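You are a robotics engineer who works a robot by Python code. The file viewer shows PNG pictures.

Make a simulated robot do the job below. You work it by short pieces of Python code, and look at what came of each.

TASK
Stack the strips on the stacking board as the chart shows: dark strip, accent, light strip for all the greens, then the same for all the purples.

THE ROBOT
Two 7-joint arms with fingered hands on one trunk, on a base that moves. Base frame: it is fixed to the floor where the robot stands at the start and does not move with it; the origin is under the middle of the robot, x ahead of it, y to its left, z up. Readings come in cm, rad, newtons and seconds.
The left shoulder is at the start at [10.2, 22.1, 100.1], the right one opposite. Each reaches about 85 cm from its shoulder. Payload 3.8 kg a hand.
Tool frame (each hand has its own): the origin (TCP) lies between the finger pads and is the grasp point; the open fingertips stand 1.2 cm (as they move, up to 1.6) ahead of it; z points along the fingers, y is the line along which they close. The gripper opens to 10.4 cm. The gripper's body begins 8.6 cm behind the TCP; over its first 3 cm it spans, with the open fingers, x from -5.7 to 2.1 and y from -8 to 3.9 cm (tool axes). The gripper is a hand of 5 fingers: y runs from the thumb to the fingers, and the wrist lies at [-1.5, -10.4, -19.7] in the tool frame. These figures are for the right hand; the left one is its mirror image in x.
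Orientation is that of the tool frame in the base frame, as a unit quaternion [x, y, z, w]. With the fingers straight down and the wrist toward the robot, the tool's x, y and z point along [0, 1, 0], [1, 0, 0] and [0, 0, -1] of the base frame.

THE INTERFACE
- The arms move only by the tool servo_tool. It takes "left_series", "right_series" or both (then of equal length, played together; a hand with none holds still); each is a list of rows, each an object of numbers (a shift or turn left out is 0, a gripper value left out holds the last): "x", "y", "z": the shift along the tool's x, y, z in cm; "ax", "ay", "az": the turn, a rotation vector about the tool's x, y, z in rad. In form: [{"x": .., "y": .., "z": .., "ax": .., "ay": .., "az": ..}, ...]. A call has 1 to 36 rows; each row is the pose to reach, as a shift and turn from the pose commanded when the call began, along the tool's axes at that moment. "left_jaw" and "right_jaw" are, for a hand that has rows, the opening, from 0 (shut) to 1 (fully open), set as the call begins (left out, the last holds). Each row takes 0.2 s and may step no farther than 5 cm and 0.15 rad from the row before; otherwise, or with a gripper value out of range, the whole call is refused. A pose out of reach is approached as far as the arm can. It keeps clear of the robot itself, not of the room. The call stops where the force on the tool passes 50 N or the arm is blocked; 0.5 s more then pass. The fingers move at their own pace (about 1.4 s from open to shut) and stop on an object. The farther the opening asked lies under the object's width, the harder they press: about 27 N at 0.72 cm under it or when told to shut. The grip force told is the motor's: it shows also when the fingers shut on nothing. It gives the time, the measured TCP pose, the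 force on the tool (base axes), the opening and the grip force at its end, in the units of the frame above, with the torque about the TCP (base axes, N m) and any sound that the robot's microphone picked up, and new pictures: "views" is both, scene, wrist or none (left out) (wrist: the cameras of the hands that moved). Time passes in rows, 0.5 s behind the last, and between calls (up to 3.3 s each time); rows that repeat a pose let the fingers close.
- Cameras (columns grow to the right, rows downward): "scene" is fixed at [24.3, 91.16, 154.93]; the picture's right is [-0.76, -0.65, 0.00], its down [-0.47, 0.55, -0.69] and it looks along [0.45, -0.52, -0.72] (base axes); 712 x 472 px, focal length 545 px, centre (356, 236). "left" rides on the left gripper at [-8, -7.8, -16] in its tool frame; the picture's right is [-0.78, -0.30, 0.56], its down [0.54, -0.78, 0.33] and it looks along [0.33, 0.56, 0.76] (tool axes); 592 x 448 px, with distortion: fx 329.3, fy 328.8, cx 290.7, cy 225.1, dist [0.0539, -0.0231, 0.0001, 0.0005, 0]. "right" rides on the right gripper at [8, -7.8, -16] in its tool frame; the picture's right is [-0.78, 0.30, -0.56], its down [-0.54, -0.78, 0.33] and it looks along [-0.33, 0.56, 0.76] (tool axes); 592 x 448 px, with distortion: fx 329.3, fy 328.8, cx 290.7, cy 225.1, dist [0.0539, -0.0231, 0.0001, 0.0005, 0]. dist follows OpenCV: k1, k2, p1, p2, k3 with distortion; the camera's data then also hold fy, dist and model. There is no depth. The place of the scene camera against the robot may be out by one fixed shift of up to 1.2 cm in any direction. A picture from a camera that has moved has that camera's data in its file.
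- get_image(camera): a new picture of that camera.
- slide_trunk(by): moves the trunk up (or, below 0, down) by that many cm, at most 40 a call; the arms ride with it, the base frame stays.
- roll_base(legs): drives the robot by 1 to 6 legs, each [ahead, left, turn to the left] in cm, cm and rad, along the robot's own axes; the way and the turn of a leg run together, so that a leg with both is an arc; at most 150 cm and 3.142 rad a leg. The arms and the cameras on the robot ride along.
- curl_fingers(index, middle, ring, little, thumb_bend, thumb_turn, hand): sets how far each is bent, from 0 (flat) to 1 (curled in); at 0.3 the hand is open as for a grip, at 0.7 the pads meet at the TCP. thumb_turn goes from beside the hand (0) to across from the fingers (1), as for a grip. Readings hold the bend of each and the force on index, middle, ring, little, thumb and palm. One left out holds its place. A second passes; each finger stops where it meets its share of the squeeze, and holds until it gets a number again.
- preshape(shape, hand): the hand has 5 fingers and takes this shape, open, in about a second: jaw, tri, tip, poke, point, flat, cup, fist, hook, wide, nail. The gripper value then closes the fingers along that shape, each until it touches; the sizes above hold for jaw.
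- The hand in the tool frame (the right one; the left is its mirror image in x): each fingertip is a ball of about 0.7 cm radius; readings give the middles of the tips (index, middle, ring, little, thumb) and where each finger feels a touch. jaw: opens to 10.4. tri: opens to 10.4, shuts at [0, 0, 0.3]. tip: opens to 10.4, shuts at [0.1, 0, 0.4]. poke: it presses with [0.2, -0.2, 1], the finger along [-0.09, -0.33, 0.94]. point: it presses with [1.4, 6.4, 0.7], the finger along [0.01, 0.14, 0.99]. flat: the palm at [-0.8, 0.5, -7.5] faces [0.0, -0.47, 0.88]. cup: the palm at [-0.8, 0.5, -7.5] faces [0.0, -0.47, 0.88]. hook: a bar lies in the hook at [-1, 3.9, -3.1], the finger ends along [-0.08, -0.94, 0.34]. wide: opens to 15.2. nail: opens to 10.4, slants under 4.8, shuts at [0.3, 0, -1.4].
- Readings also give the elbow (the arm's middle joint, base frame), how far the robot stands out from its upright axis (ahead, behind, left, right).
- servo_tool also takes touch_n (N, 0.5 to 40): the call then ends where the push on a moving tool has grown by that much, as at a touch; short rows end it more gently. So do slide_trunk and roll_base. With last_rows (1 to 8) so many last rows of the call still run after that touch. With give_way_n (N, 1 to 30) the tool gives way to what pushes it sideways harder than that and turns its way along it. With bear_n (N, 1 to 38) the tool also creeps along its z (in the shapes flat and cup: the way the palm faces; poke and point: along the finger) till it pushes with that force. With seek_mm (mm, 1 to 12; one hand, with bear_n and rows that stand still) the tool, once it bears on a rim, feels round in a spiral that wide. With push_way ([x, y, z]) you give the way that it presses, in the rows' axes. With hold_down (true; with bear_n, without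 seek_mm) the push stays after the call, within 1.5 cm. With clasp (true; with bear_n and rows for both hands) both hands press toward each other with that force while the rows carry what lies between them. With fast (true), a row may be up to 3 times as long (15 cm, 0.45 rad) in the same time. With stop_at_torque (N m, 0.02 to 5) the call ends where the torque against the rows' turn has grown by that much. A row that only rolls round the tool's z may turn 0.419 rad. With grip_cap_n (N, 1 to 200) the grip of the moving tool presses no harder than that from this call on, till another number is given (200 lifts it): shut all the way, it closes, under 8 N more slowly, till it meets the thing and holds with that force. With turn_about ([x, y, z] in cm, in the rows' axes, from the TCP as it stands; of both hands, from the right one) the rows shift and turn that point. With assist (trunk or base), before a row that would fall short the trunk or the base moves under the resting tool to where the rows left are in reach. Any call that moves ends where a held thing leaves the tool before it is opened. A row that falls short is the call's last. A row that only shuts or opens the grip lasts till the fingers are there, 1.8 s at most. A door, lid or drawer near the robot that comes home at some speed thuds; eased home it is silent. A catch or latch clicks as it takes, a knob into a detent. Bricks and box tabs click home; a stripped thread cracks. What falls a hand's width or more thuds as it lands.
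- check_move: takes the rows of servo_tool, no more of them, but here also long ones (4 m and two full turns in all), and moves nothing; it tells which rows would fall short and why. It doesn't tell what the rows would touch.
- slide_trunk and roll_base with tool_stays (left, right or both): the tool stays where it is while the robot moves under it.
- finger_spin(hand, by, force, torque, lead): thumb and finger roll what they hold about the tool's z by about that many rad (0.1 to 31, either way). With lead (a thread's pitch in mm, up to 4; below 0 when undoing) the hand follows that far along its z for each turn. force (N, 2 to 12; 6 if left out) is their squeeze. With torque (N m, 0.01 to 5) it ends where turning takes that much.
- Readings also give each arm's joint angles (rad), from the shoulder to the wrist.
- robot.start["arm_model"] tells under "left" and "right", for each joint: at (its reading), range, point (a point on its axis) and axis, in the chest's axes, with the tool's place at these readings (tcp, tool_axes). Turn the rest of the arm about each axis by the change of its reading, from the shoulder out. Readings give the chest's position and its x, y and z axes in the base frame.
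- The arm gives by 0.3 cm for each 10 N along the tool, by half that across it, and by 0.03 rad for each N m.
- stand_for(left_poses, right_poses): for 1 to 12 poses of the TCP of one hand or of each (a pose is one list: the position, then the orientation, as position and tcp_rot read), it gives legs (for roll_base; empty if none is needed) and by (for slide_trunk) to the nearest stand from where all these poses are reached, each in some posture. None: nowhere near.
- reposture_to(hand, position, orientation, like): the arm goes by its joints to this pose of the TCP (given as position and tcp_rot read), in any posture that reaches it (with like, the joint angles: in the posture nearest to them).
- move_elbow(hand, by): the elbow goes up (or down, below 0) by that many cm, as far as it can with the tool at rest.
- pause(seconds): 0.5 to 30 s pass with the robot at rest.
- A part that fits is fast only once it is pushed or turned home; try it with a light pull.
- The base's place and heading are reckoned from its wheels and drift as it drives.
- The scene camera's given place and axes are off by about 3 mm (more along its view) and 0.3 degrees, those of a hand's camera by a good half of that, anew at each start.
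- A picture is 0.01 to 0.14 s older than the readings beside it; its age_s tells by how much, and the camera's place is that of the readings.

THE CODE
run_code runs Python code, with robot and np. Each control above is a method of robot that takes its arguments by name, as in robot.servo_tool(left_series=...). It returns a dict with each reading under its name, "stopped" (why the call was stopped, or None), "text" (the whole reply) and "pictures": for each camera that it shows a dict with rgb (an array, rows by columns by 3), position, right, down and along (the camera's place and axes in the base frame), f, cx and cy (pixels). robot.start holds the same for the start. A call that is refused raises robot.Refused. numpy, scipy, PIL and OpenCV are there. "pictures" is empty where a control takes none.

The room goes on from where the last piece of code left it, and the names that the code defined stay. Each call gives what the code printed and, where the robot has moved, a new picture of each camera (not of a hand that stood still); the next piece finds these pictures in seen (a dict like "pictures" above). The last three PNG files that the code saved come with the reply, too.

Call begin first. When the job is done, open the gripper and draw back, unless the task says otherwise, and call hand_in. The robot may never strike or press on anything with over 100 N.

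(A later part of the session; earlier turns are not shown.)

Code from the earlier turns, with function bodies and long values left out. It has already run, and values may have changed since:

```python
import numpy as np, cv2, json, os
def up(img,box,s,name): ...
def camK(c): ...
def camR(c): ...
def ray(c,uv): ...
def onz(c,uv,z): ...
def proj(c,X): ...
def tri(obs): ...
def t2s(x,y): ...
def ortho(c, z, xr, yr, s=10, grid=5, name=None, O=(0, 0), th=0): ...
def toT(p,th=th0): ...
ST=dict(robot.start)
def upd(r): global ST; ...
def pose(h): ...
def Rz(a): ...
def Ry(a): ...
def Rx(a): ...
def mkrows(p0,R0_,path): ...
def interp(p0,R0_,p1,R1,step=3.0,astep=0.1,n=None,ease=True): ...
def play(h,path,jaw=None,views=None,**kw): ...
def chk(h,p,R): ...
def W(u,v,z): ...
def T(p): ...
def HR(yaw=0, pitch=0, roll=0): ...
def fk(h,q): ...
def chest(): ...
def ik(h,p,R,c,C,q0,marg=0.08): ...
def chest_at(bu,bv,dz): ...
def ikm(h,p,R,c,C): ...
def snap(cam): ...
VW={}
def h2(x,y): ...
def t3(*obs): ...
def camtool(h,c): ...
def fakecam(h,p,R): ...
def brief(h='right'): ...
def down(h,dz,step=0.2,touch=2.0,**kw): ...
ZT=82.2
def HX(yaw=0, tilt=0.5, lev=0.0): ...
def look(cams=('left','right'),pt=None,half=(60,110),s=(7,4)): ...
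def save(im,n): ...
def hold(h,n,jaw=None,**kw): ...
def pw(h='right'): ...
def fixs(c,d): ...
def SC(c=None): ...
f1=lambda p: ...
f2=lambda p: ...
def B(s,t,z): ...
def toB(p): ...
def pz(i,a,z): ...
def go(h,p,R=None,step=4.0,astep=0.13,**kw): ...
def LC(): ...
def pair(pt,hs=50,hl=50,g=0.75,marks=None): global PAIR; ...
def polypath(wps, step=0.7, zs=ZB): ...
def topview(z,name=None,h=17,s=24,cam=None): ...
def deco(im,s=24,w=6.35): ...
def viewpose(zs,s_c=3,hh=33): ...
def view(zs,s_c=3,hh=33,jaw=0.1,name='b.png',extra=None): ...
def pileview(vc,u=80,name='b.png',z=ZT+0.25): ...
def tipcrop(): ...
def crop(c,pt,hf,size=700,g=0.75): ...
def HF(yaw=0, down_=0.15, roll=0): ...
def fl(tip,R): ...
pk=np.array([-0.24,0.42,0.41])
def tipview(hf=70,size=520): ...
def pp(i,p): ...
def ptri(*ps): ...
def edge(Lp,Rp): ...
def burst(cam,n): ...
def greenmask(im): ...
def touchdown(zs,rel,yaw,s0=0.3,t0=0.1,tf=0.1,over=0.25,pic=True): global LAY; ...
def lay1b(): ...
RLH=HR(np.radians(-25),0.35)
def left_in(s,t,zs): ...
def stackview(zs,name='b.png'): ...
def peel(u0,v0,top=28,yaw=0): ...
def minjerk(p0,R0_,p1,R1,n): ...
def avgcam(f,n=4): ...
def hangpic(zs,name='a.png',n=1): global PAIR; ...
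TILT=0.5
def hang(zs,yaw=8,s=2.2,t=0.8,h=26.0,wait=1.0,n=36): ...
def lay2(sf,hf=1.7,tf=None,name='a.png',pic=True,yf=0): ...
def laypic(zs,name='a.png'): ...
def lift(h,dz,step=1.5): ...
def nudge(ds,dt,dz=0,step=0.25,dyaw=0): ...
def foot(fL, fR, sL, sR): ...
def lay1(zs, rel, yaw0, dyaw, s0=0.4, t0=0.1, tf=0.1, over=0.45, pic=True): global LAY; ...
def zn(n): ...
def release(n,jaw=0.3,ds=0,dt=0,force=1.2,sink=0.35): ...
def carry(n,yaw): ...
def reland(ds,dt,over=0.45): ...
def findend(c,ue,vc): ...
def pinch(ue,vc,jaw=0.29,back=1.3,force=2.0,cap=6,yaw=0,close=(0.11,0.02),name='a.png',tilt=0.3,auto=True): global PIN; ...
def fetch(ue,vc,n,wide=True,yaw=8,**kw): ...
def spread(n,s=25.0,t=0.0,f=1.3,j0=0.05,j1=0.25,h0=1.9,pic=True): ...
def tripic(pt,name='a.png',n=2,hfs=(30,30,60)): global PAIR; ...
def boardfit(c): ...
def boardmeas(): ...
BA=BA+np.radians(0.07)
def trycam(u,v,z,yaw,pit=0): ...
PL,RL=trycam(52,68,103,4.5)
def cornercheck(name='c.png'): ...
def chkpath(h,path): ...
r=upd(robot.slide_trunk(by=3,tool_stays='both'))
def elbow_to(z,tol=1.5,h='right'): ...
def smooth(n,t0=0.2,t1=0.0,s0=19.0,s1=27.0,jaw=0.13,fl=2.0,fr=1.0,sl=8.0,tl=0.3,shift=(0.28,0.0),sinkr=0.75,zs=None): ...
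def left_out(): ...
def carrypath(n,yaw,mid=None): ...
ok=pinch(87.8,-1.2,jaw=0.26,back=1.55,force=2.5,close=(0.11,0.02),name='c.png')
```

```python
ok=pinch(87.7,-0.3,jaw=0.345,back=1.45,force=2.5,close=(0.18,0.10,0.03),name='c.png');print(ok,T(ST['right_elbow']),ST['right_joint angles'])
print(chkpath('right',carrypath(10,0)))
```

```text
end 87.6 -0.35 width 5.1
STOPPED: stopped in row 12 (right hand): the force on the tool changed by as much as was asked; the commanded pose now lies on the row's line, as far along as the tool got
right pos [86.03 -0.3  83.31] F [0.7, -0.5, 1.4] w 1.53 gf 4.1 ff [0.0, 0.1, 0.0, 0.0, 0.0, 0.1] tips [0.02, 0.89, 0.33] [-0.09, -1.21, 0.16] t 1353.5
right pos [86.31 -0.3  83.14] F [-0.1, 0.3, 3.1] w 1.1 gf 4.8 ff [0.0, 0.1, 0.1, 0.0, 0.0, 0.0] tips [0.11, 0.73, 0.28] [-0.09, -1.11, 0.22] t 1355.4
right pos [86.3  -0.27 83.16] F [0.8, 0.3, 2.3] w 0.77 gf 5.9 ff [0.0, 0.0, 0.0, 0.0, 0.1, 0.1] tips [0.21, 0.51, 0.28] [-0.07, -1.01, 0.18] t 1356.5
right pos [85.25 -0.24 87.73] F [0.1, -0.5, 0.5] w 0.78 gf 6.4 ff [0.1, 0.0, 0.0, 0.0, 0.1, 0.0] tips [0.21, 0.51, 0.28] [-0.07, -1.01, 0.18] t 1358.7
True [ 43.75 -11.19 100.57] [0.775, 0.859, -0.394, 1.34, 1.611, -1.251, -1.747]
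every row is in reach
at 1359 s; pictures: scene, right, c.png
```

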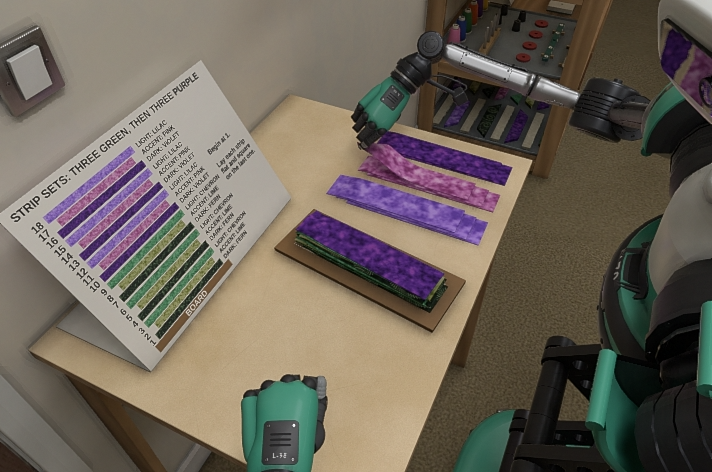

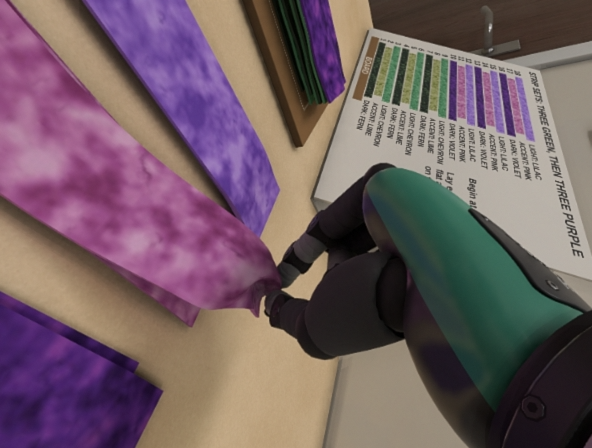

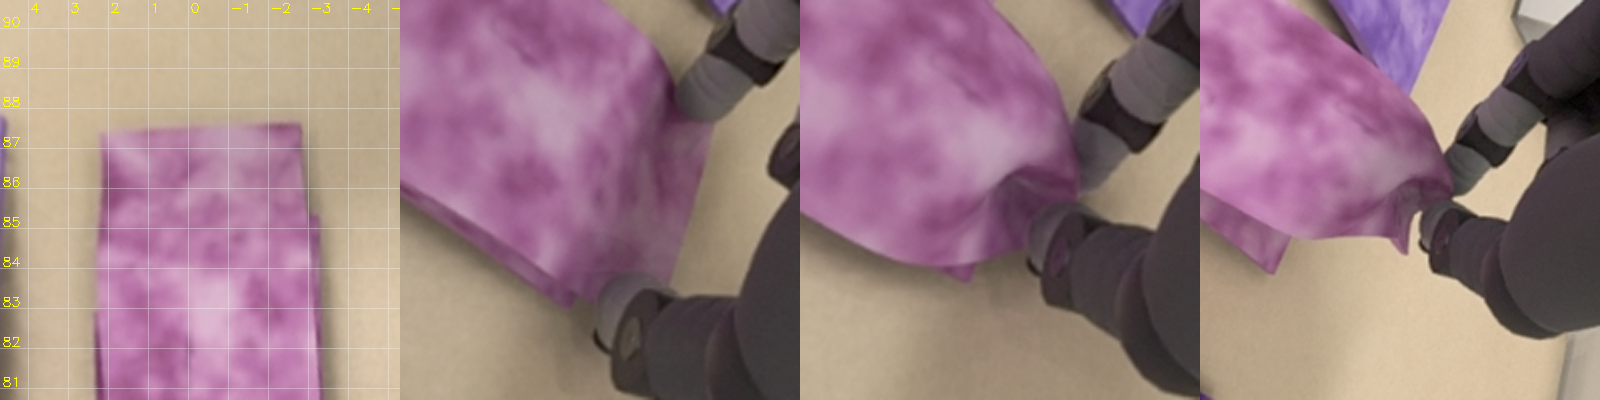

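```python
def carry(n,yaw,t=0.9):
    if ST['right_grip_force']<3: hold('right',4,jaw=0.0,grip_cap_n=4);brief()
    r=peel(PIN['p'][0],PIN['p'][1]);brief();print('after peel',ST['right_joint angles'],T(ST['right_elbow']))
    if r['stopped']: return
    for k in range(3):
        m=chkpath('right',carrypath(n,yaw)[6:]);print(m)
        if m.startswith('every') and ST['right_joint angles'][1]<1.25: break
        elbow_to(ST['right_elbow'][2]-4)
    if not m.startswith('every'): print('PATH NOT OK');return
    hang(zn(n)-0.2,yaw=yaw,s=2.6,t=t,h=25.9);print('hang',ST['right_joint angles'],T(ST['right_elbow']))
PIN['p'][1]-=0.6
carry(10,5)
```

```text
right pos [ 65.2   -0.98 110.44] F [0.4, -0.2, 0.0] w 0.77 gf 6.4 ff [0.0, 0.0, 0.1, 0.0, 0.0, 0.0] tips [0.21, 0.51, 0.28] [-0.07, -1.01, 0.18] t 1365.4
after peel [0.01, 1.316, 0.705, 2.028, 2.059, -1.513, -1.265] [ 31.21 -18.05 109.19]
every row is in reach
elbow [ 33.7 -17.4 105.9] [0.295, 1.183, 0.513, 2.028, 1.953, -1.642, -1.206]
every row is in reach
TCP [  2.47   0.95 112.15]
hang [0.014, 2.325, 0.672, 2.375, 2.382, -0.511, -0.675] [ 34.58  -9.8  135.72]
at 1379 s; pictures: scene, right, a.png
```

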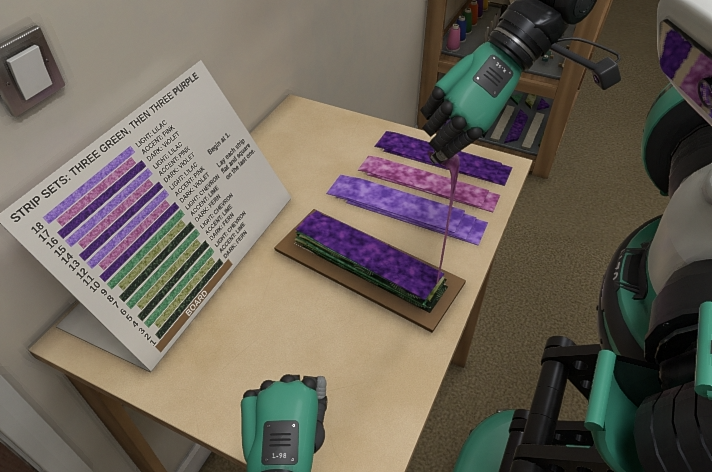

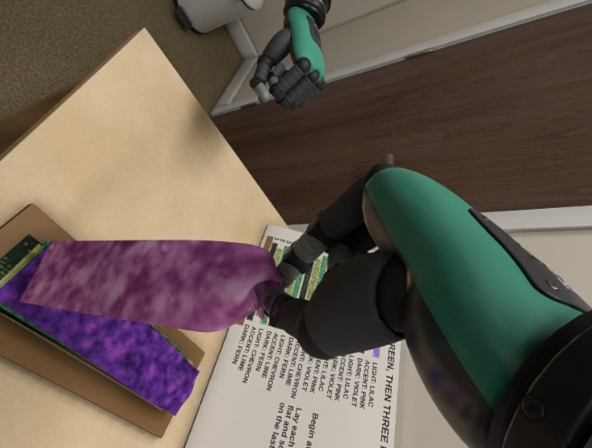

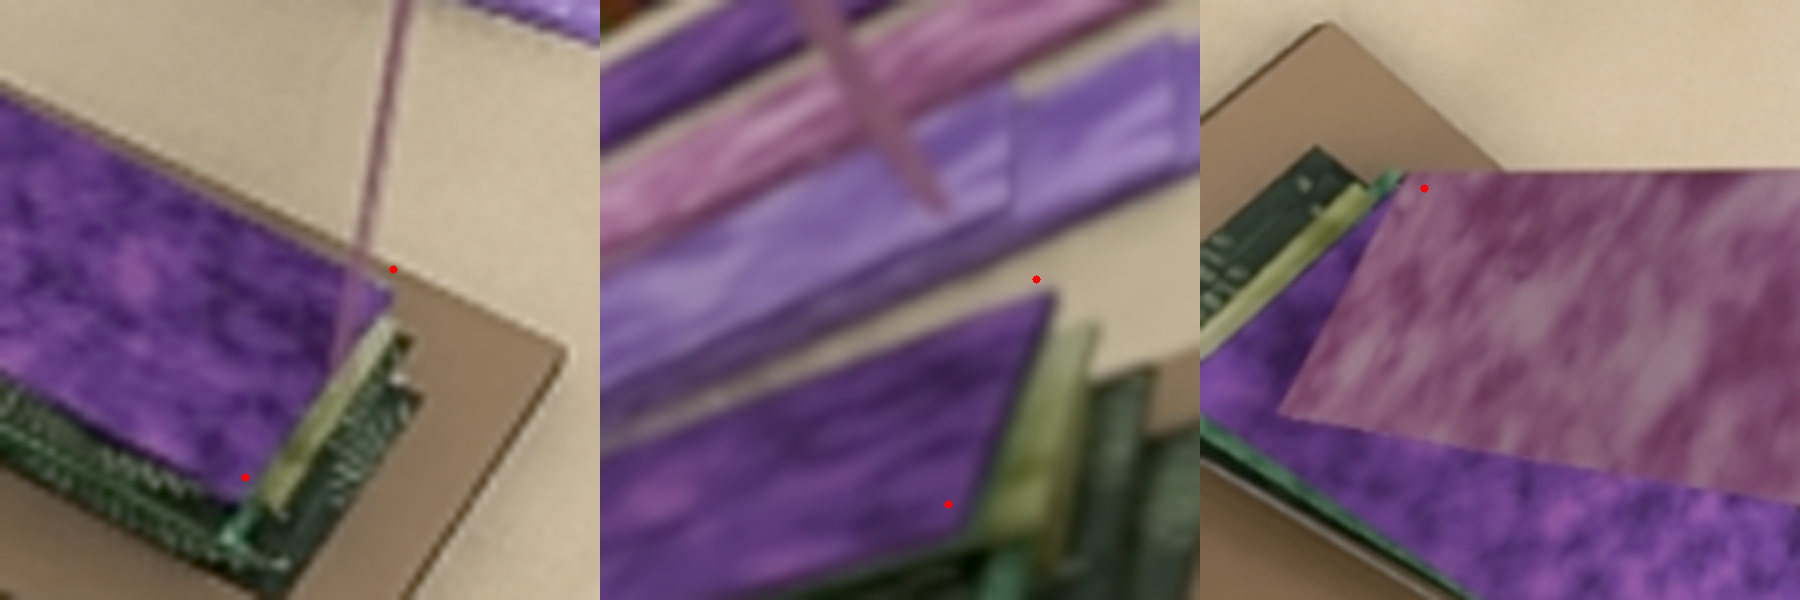

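```python
A=ptri((333,378),(945,215),(1410,171));print(A)
c,uv=pp(2,(1278,412));Cc=toB(onz(c,[uv],A[0][2]+0.2)[0]);c,uv=pp(2,(1410,171));Aa=toB(onz(c,[uv],A[0][2])[0]);print(Aa,Cc,np.degrees(np.arctan2(Aa[0]-Cc[0],Aa[1]-Cc[1])))
for y in (-10,-15,-20): print(y,chkpath('right',carrypath(10,y)[7:]))
```

```text
(array([-0.72,  2.33, 89.58]), array([ 1.3, -0.4,  1.1,  1.2,  3.2,  0.6]))
[-0.93  2.21 89.58] [ 0.63 -2.88 89.78] -17.087683853780433
-10 every row is in reach
-15 every row is in reach
-20 every row is in reach
at 1379 s; pictures: scene
```

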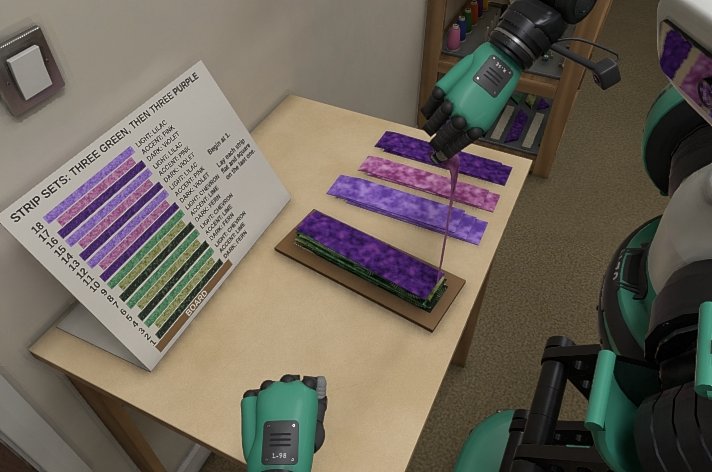

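```python
hang(zn(10)-0.2,yaw=-12,s=2.9,t=0.5,h=24.6,n=20);print(ST['right_joint angles'])
```

```text
TCP [  2.95   0.51 111.01]
[-0.04, 2.349, 0.782, 2.443, 1.848, -0.593, 0.096]
at 1384 s; pictures: scene, right, a.png
```

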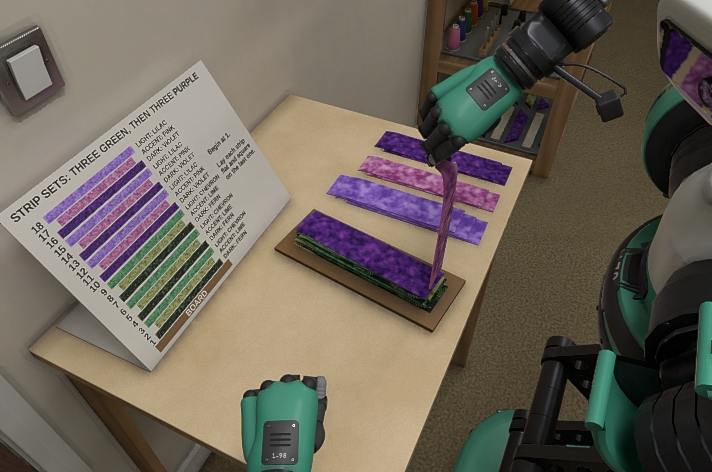

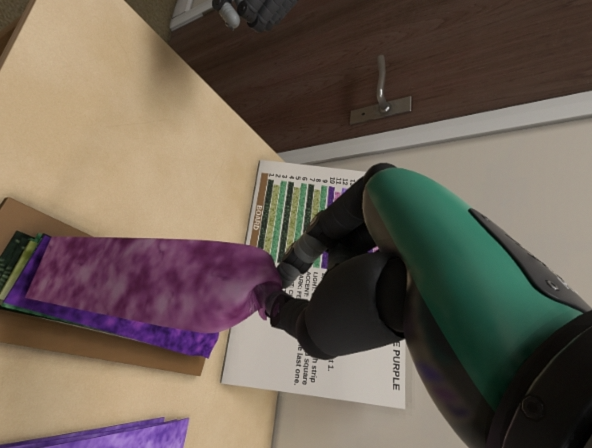

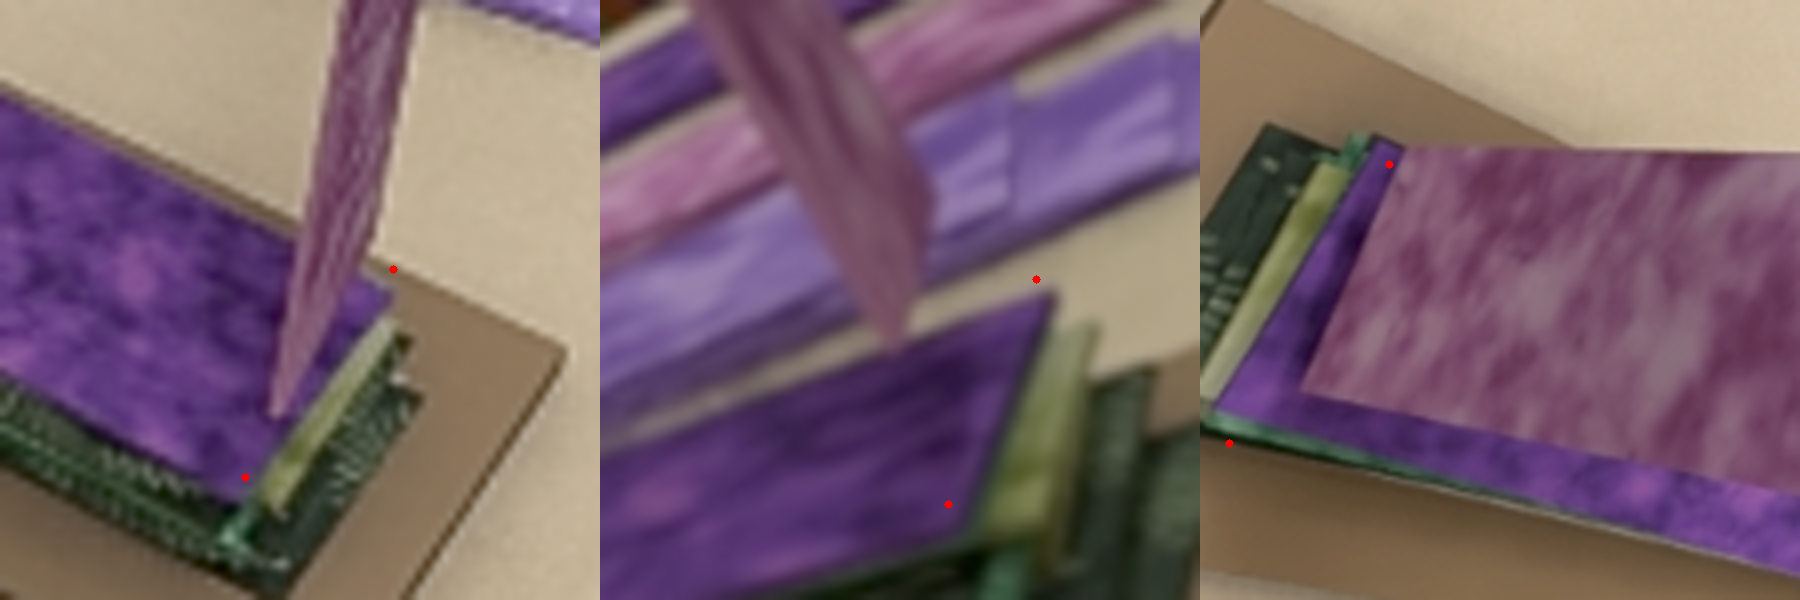

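```python
rel,tw,st=foot([(272,423),(899,360)],[(375,245),(938,200)],[(244,510),(965,530)],[(393,294),(1057,287)])
print(ptri((272,423),(899,360),(1406,147)),ptri((375,245),(938,200),(1301,392)))
if abs(tw)<7: lay1(st[2],rel,-12,tw*0.7,s0=0.2,t0=-0.05)
print(ST['right_joint angles'])
```

```text
foot [ 0.17  3.35 88.56] [ 0.6  -1.74 88.57] res 0.4 twist -4.9 rel [ -2.56   0.29 -22.45] | stack [ 0.32  3.83 86.24] [ 0.29 -2.6  86.37]
(array([ 0.11,  3.27, 88.46]), array([0.6, 0.2, 1.4, 0.1, 2.8, 0.6])) (array([ 0.62, -1.98, 88.39]), array([ 0.3, -0.3,  1.5,  0.2,  2.3, -0.2]))
touch [-0.03  0.04 -0.17]
TCP [ 10.96  -0.36 104.12]
[-0.401, 2.334, 0.745, 2.337, 1.321, -0.538, 0.257]
at 1397 s; pictures: scene, right, a.png
```

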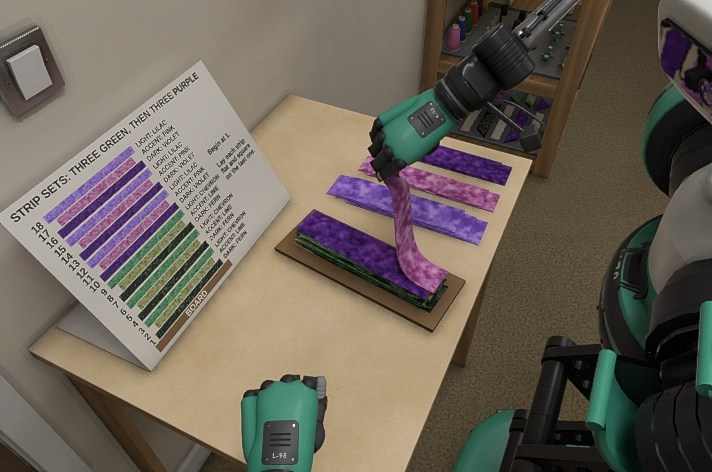

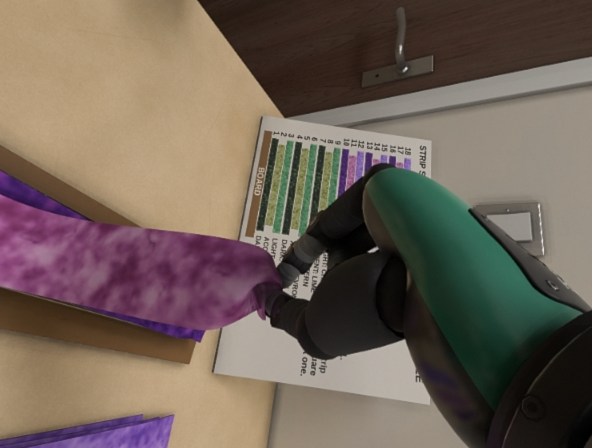

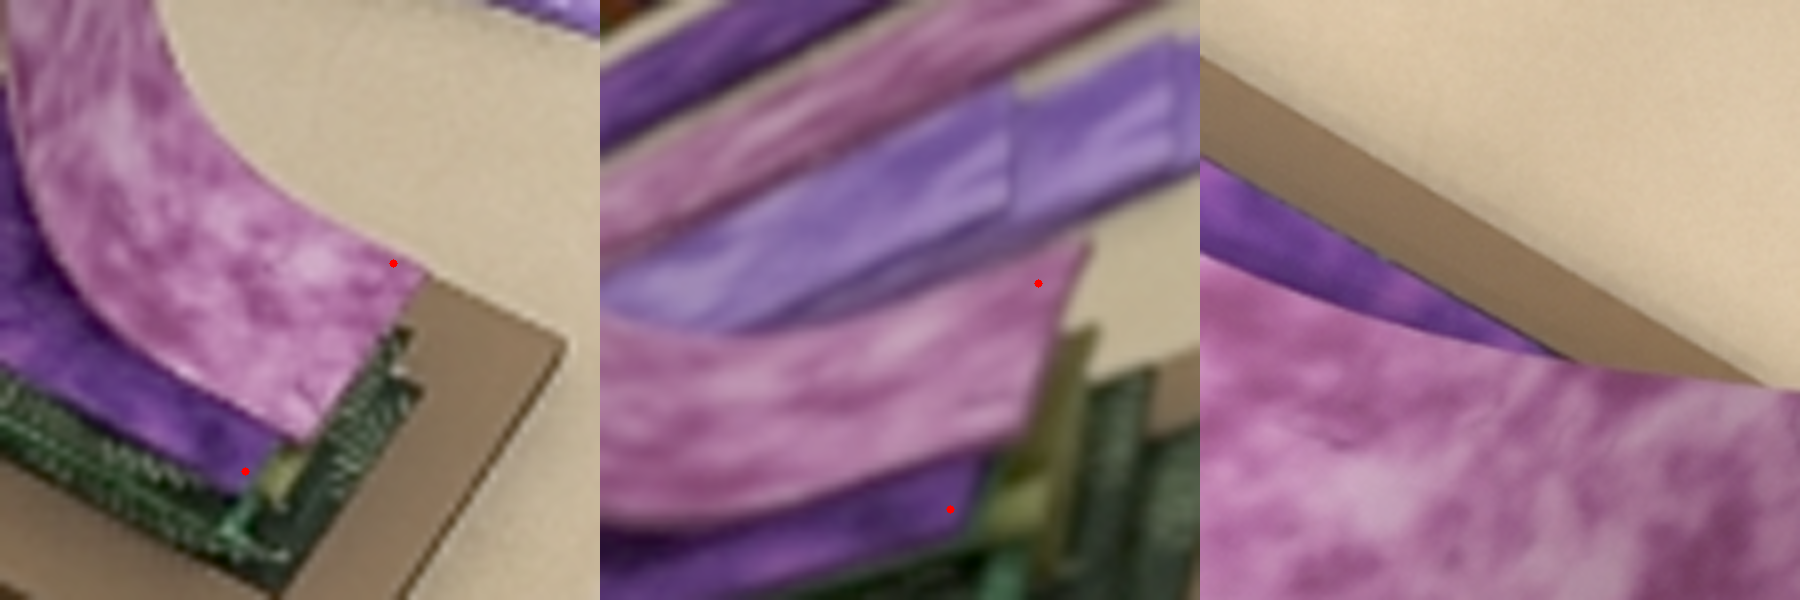

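```python
def footfix(L_,R_,tt=0.15,ss=0.1,tol=0.35):
    a=ptri(*L_,None)[0];b=ptri(*R_,None)[0];m=(a+b)/2;print(a,b,m,'twist',np.degrees(np.arctan2(a[0]-b[0],a[1]-b[1])).round(1))
    if abs(m[1]-tt)>tol or m[0]>0.75 or m[0]<-0.8:
        reland((ss-m[0])*0.8,(tt-m[1])*0.8);return False
    return True
footfix([(304,445),(1020,437)],[(431,275),(1091,239)])
```

```text
[-0.09  2.09 86.45] [-0.27 -2.99 86.72] [-0.18 -0.45 86.58] twist 2.1
touch [-0.18  0.22 -0.18]
TCP [ 11.19  -0.01 103.99]
at 1417 s; pictures: scene, right, a.png
```

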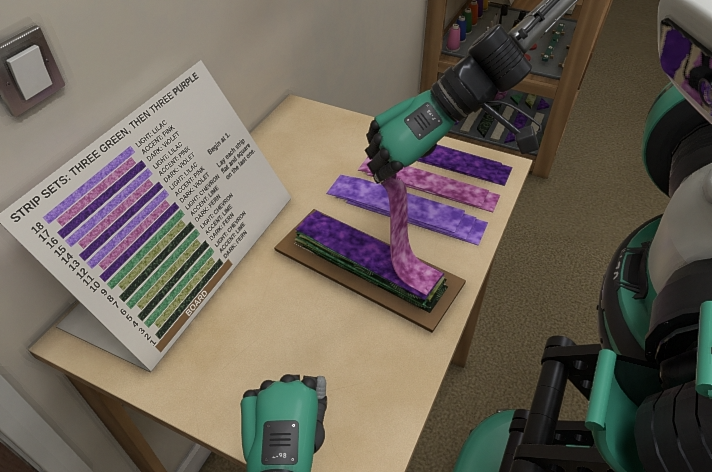

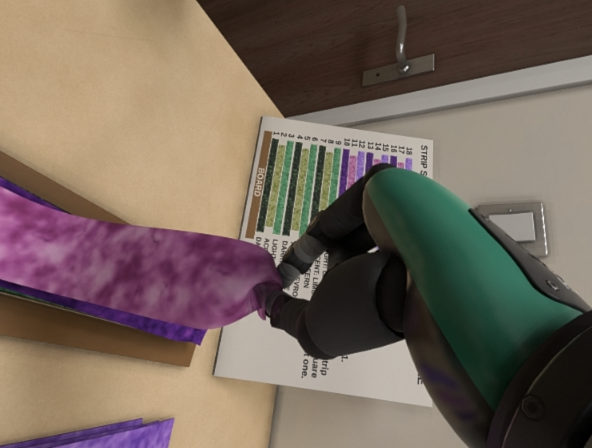

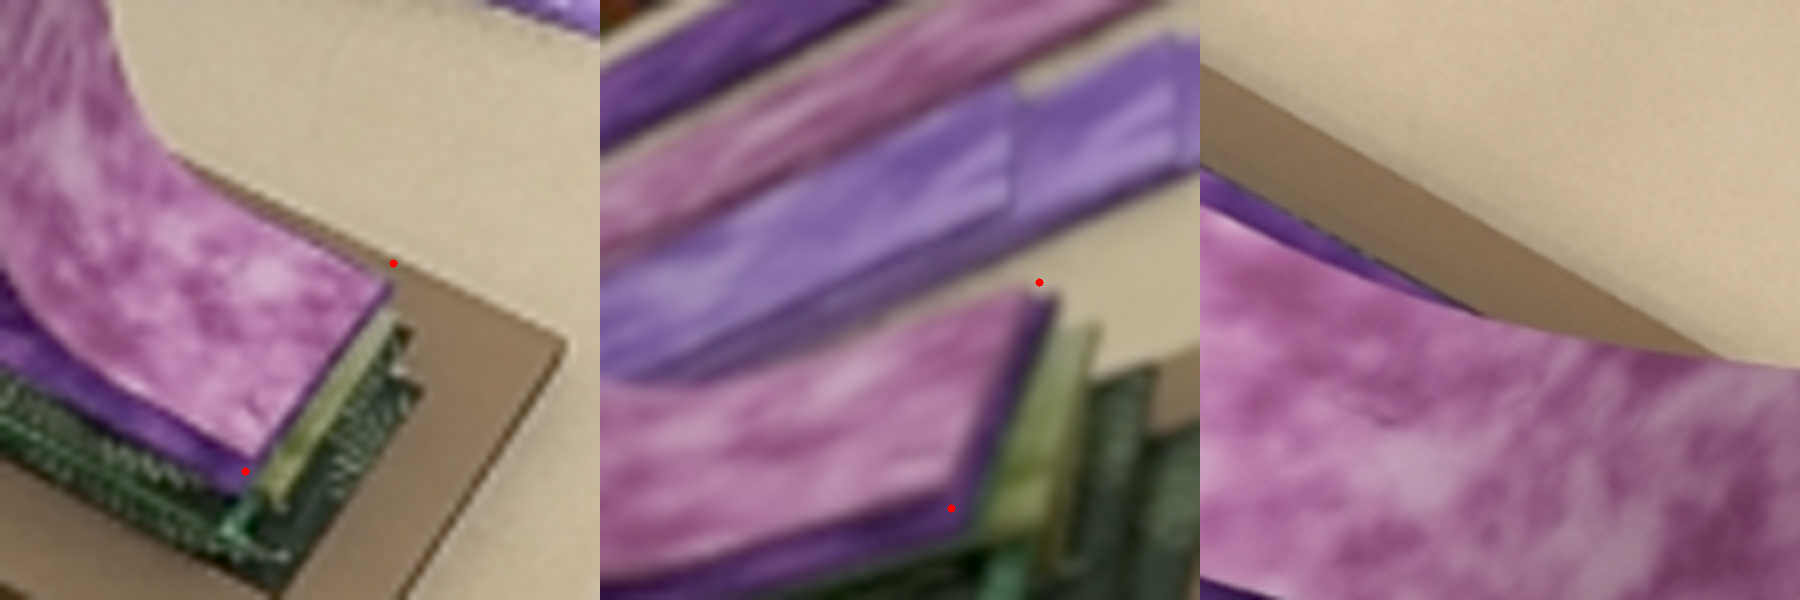

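```python
print(ptri((252,462),(950,492),None)[0],ptri((380,283),(1028,284),None)[0])
lay2(24.7,hf=2.6,tf=0.05);print(ST['right_joint angles'])
```

```text
[ 0.57  3.02 86.45] [ 0.45 -2.25 86.71]
TCP [24.5   0.15 88.96]
[-1.173, 2.466, 1.002, 1.553, 2.194, -0.499, -1.061]
at 1424 s; pictures: scene, right, a.png
```

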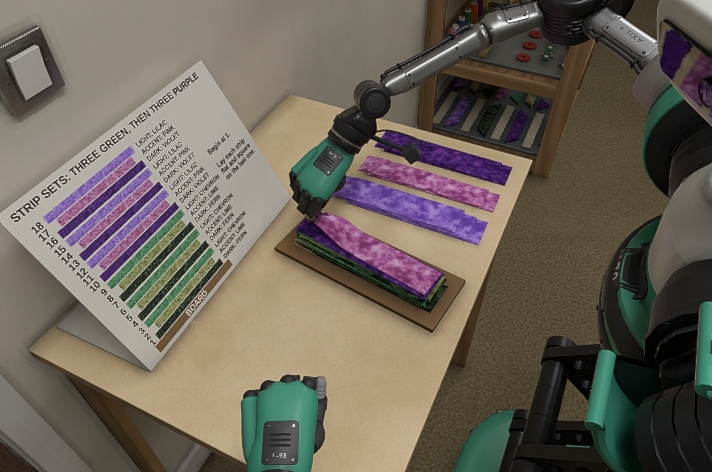

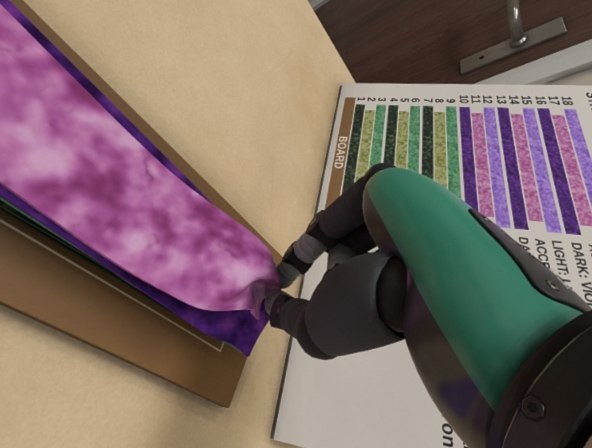

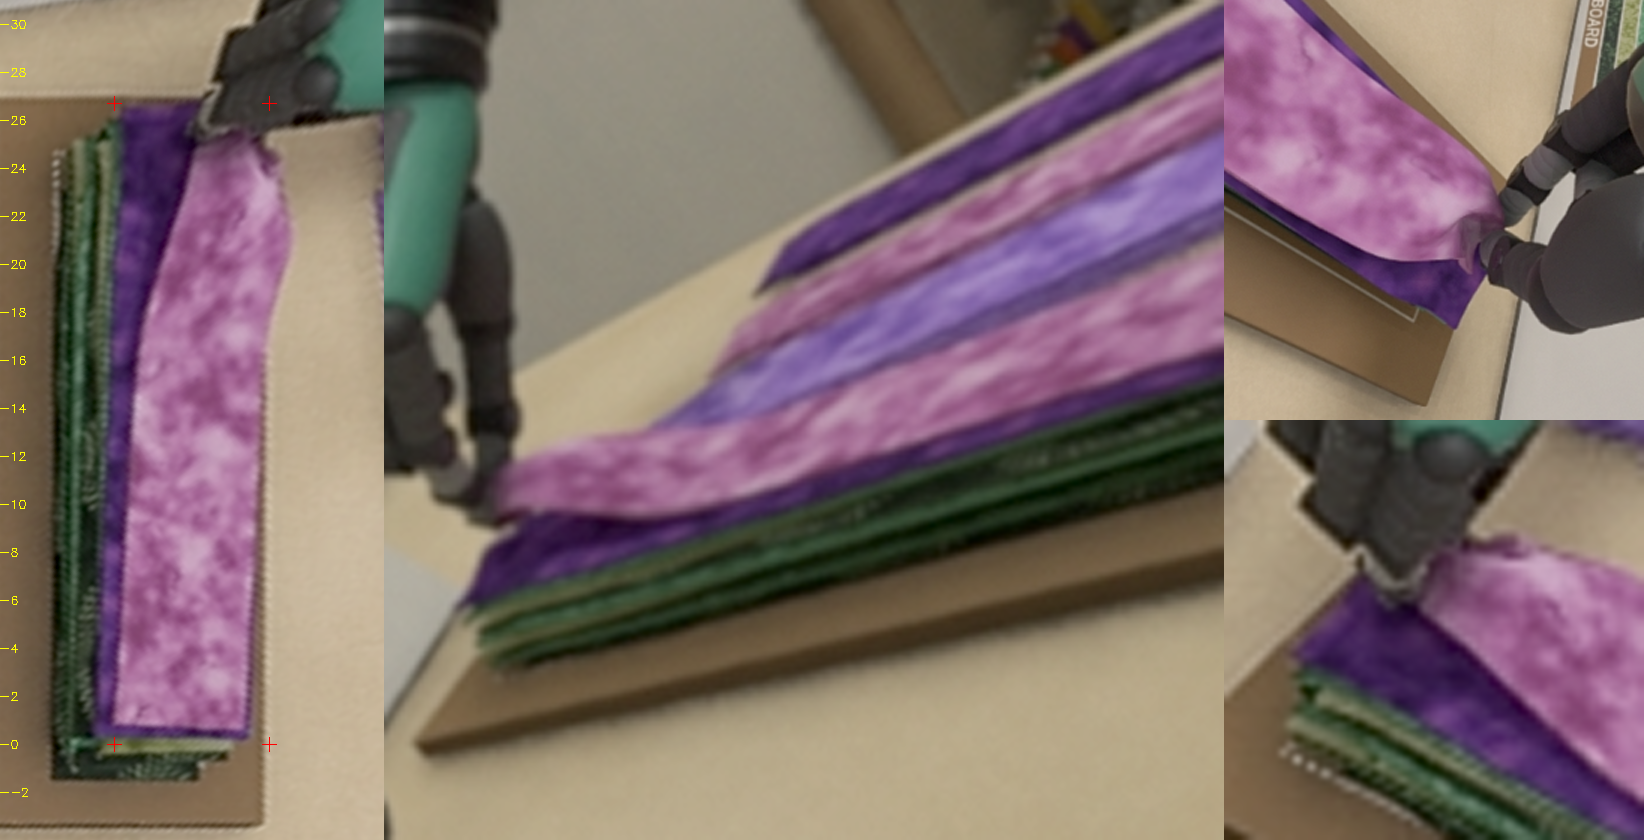

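```python
zs=LAY['zs']
print(chkpath('right',[(B(24.7,0.05,zs+2.6),HX(BA,0.7,0.025))]))
play('right',polypath([(24.7,0.05,2.7,0,0.7)],0.5,zs));tripic(B(24,0,zs+2),hfs=(30,40,75));print(toB(pose('right')[0]),ST['right_joint angles'])
```

```text
right hand would fall short: row 1 (row 1: joint 2 at its end (1 is at the shoulder); short by 0.1 cm and 0.105 rad; another posture of the arm reaches the last pose; with assist the robot looks for a place from which the rows are in reach)
[24.87  0.06 89.  ] [-1.152, 2.365, 0.937, 1.827, 0.895, -0.253, -0.058]
at 1426 s; pictures: scene, right, a.png
```

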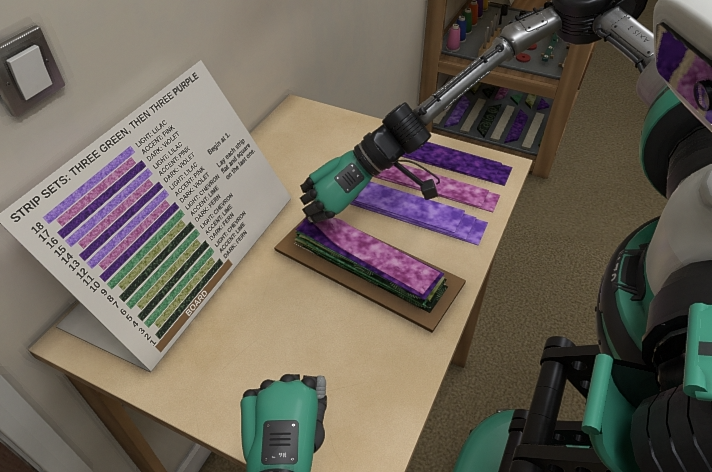

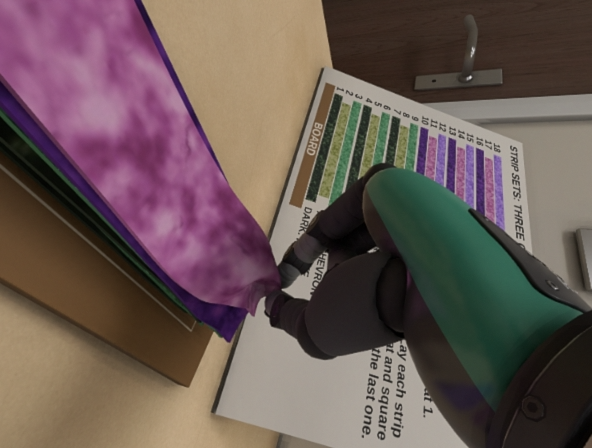

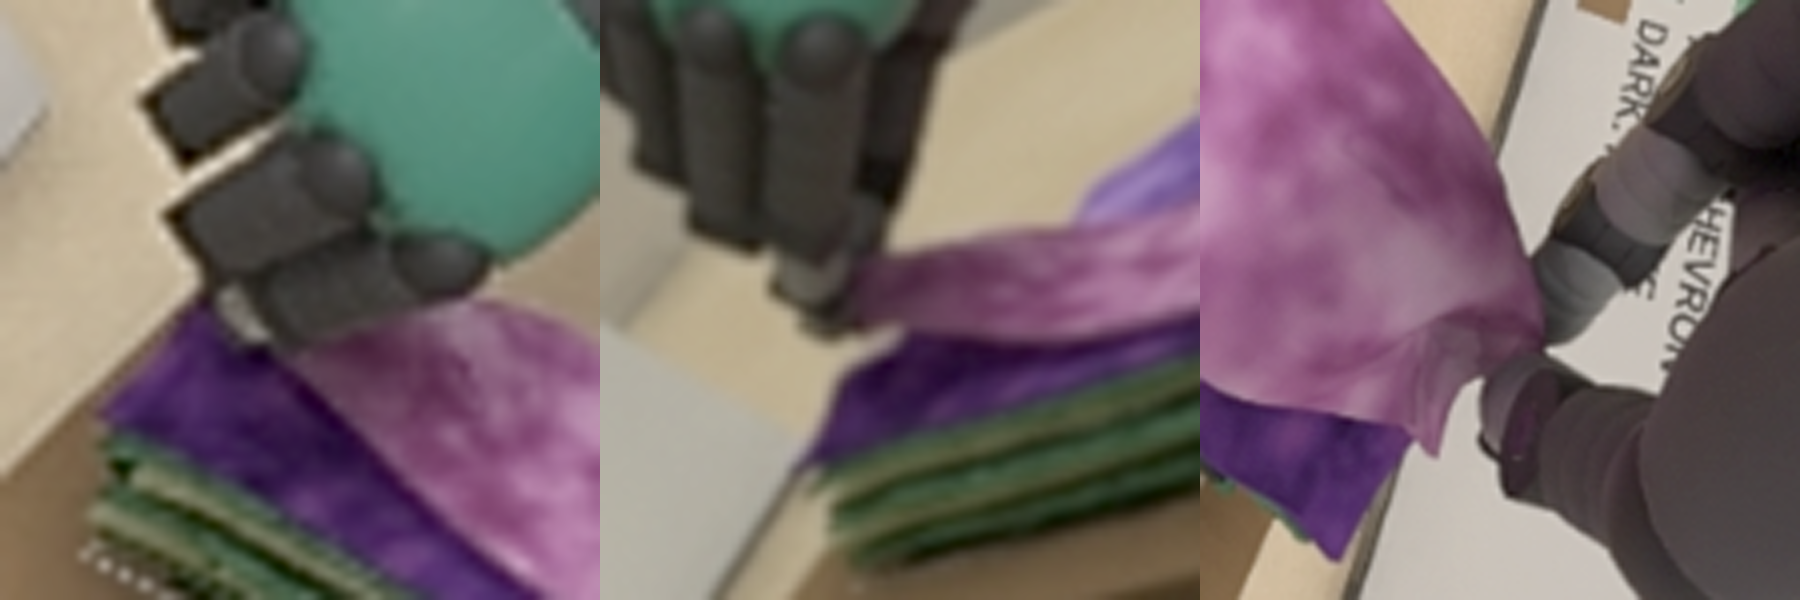

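```python
play('right',polypath([(25.0,0.1,2.2,0,0.68)],0.25,zs))
hold('right',6,jaw=0.35);brief();tv=tipview(90,420)
lift('right',1.2,0.5);lift('right',4);N=11
stackview(zn(11)-0.2);save(tv,'c.png');print(ST['right_joint angles'])
```

```text
right pos [84.25 23.23 88.33] F [0.5, 0.4, 0.1] w 3.67 gf 0.0 ff [0.1, 0.0, 0.1, 0.0, 0.0, 0.1] tips [-0.01, 2.54, 0.41] [-0.01, -2.56, 0.29] t 1429.5
[-0.529, 2.337, 0.859, 2.098, 1.782, -0.974, 0.768]
at 1436 s; pictures: scene, right, b.png, c.png
```

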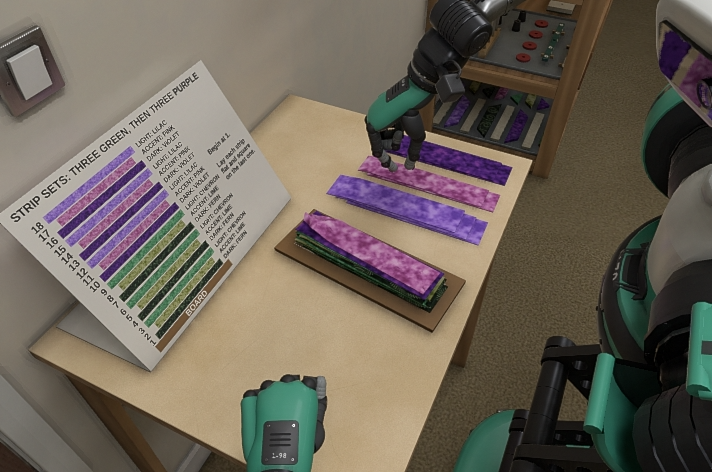

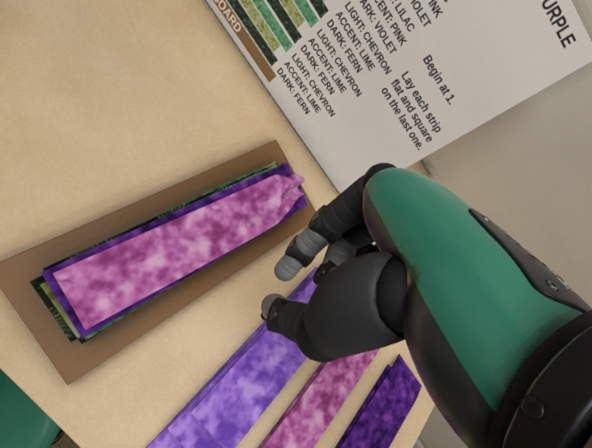

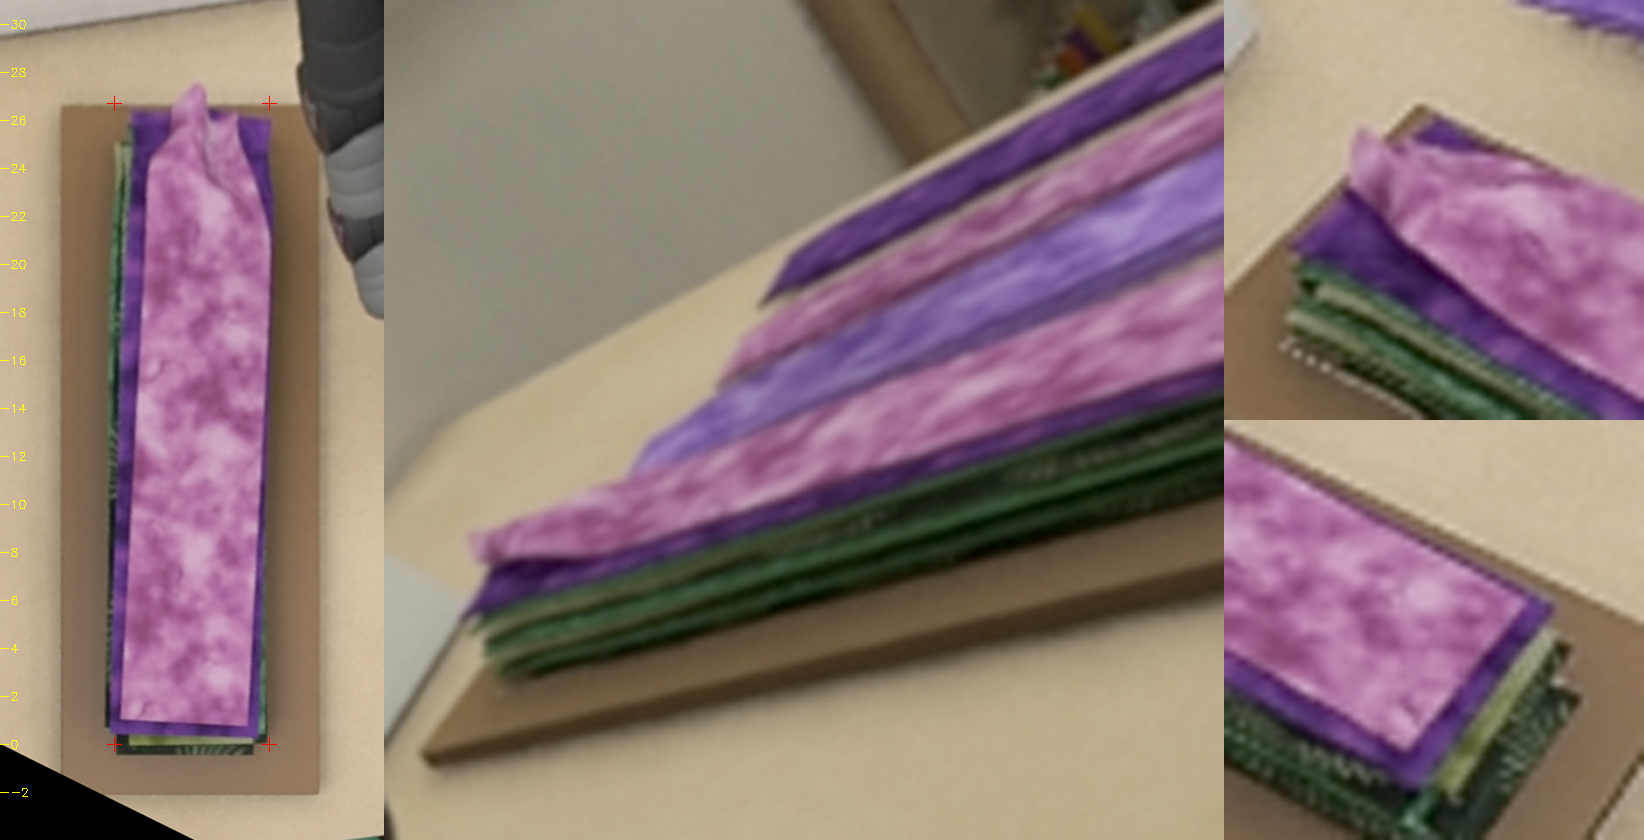

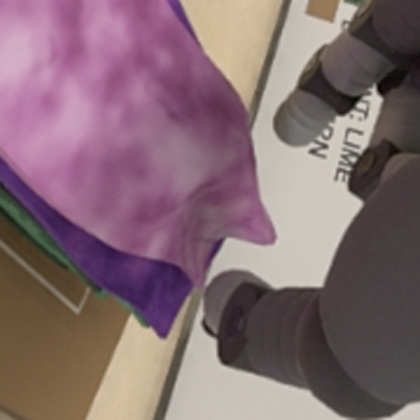

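```python
P2=PL+W(19,-19,-3)
go('left',P2,RL)
go('right',B(27,-3,zn(11)+7),HX(BA,0.35,0.025),jaw=0.4);upd(robot.pause(seconds=0.5))
tripic(B(24.5,0,zn(11)+0.5),hfs=(30,55,70))
```

```text
go err left [-21.11  11.79   2.65] 0.004 [2.353, 1.712, -2.506, 2.042, 2.88, -0.686, -1.681] .529, 2.337, 0.859, 2.098, 1.782, -0.974, 0.768]
right_elbow: [45.55, 2.77, 131.19]
left joints allow a turn about the tool's z of: [0.0, -0.698]
trunk travel left (down, up): [-22.9, 22.8]
robot x, y, heading: [15.86, 38.05, 0.261]
stands out: [51.1, 37.2, 57.9, 49.2]
chest position: [16.53, 38.45, 115.47]
chest axes: [[0.958, 0.2515, -0.138], [-0.2539, 0.9672, -0.0001], [0.1335, 0.0351, 0.9904]]
Traceback (most recent call last):
  File "code168", line 2, in <module>
    go('left',P2,RL)
    ~~^^^^^^^^^^^^^^
  File "code32", line 8, in go
    print('go err',h,p1-np.array(p),round(ea,3),ST[h+'_joint angles'],r['text'][-400:]); raise RuntimeError('fell short')
                                                                                         ^^^^^^^^^^^^^^^^^^^^^^^^^^^^^^^^
RuntimeError: fell short
at 1437 s; pictures: scene, left
```

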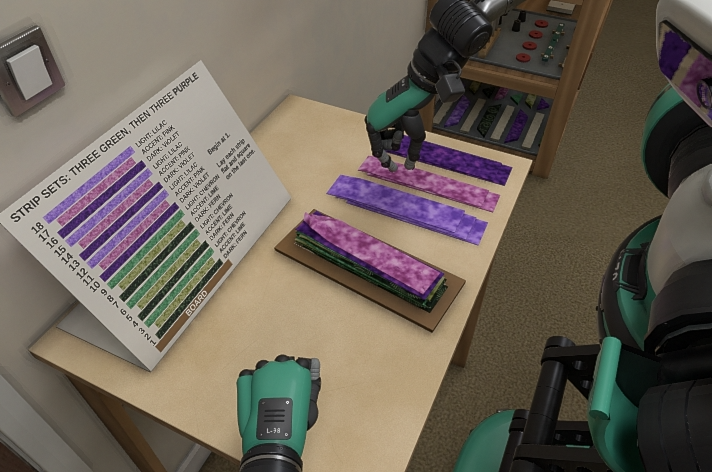

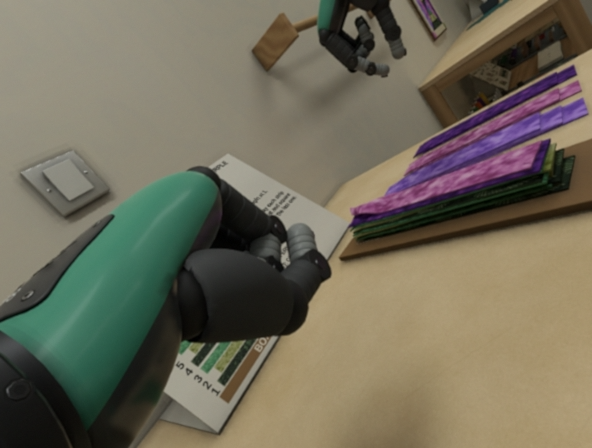

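```python
print(ST['stopped'],[k for k in ST if 'reach' in k])
Rw=HR(np.radians(-50),0.45)
print(chkpath('left',[(W(70,52,98),Rw),(W(78,42,95),Rw)]))
go('left',W(70,52,98),Rw);go('left',W(78,42,95),Rw);print(ST['left_joint angles'],T(LC()['position']))
go('right',B(27,-3,zn(11)+7),HX(BA,0.35,0.025),jaw=0.4);upd(robot.pause(seconds=0.5))
tripic(B(24.5,0,zn(11)+0.5),hfs=(30,55,70));print(ST['right_joint angles'])
```

```text
None ['right hand out of reach, approached as far as the arm can', 'left hand out of reach, approached as far as the arm can']
every row is in reach
[2.014, 1.091, -2.101, 2.028, 1.431, -0.187, 0.162] [ 62.98  47.22 106.19]
[-1.136, 2.393, 1.075, 1.506, 2.232, -0.628, -1.138]
at 1444 s; pictures: scene, right, left, a.png
```

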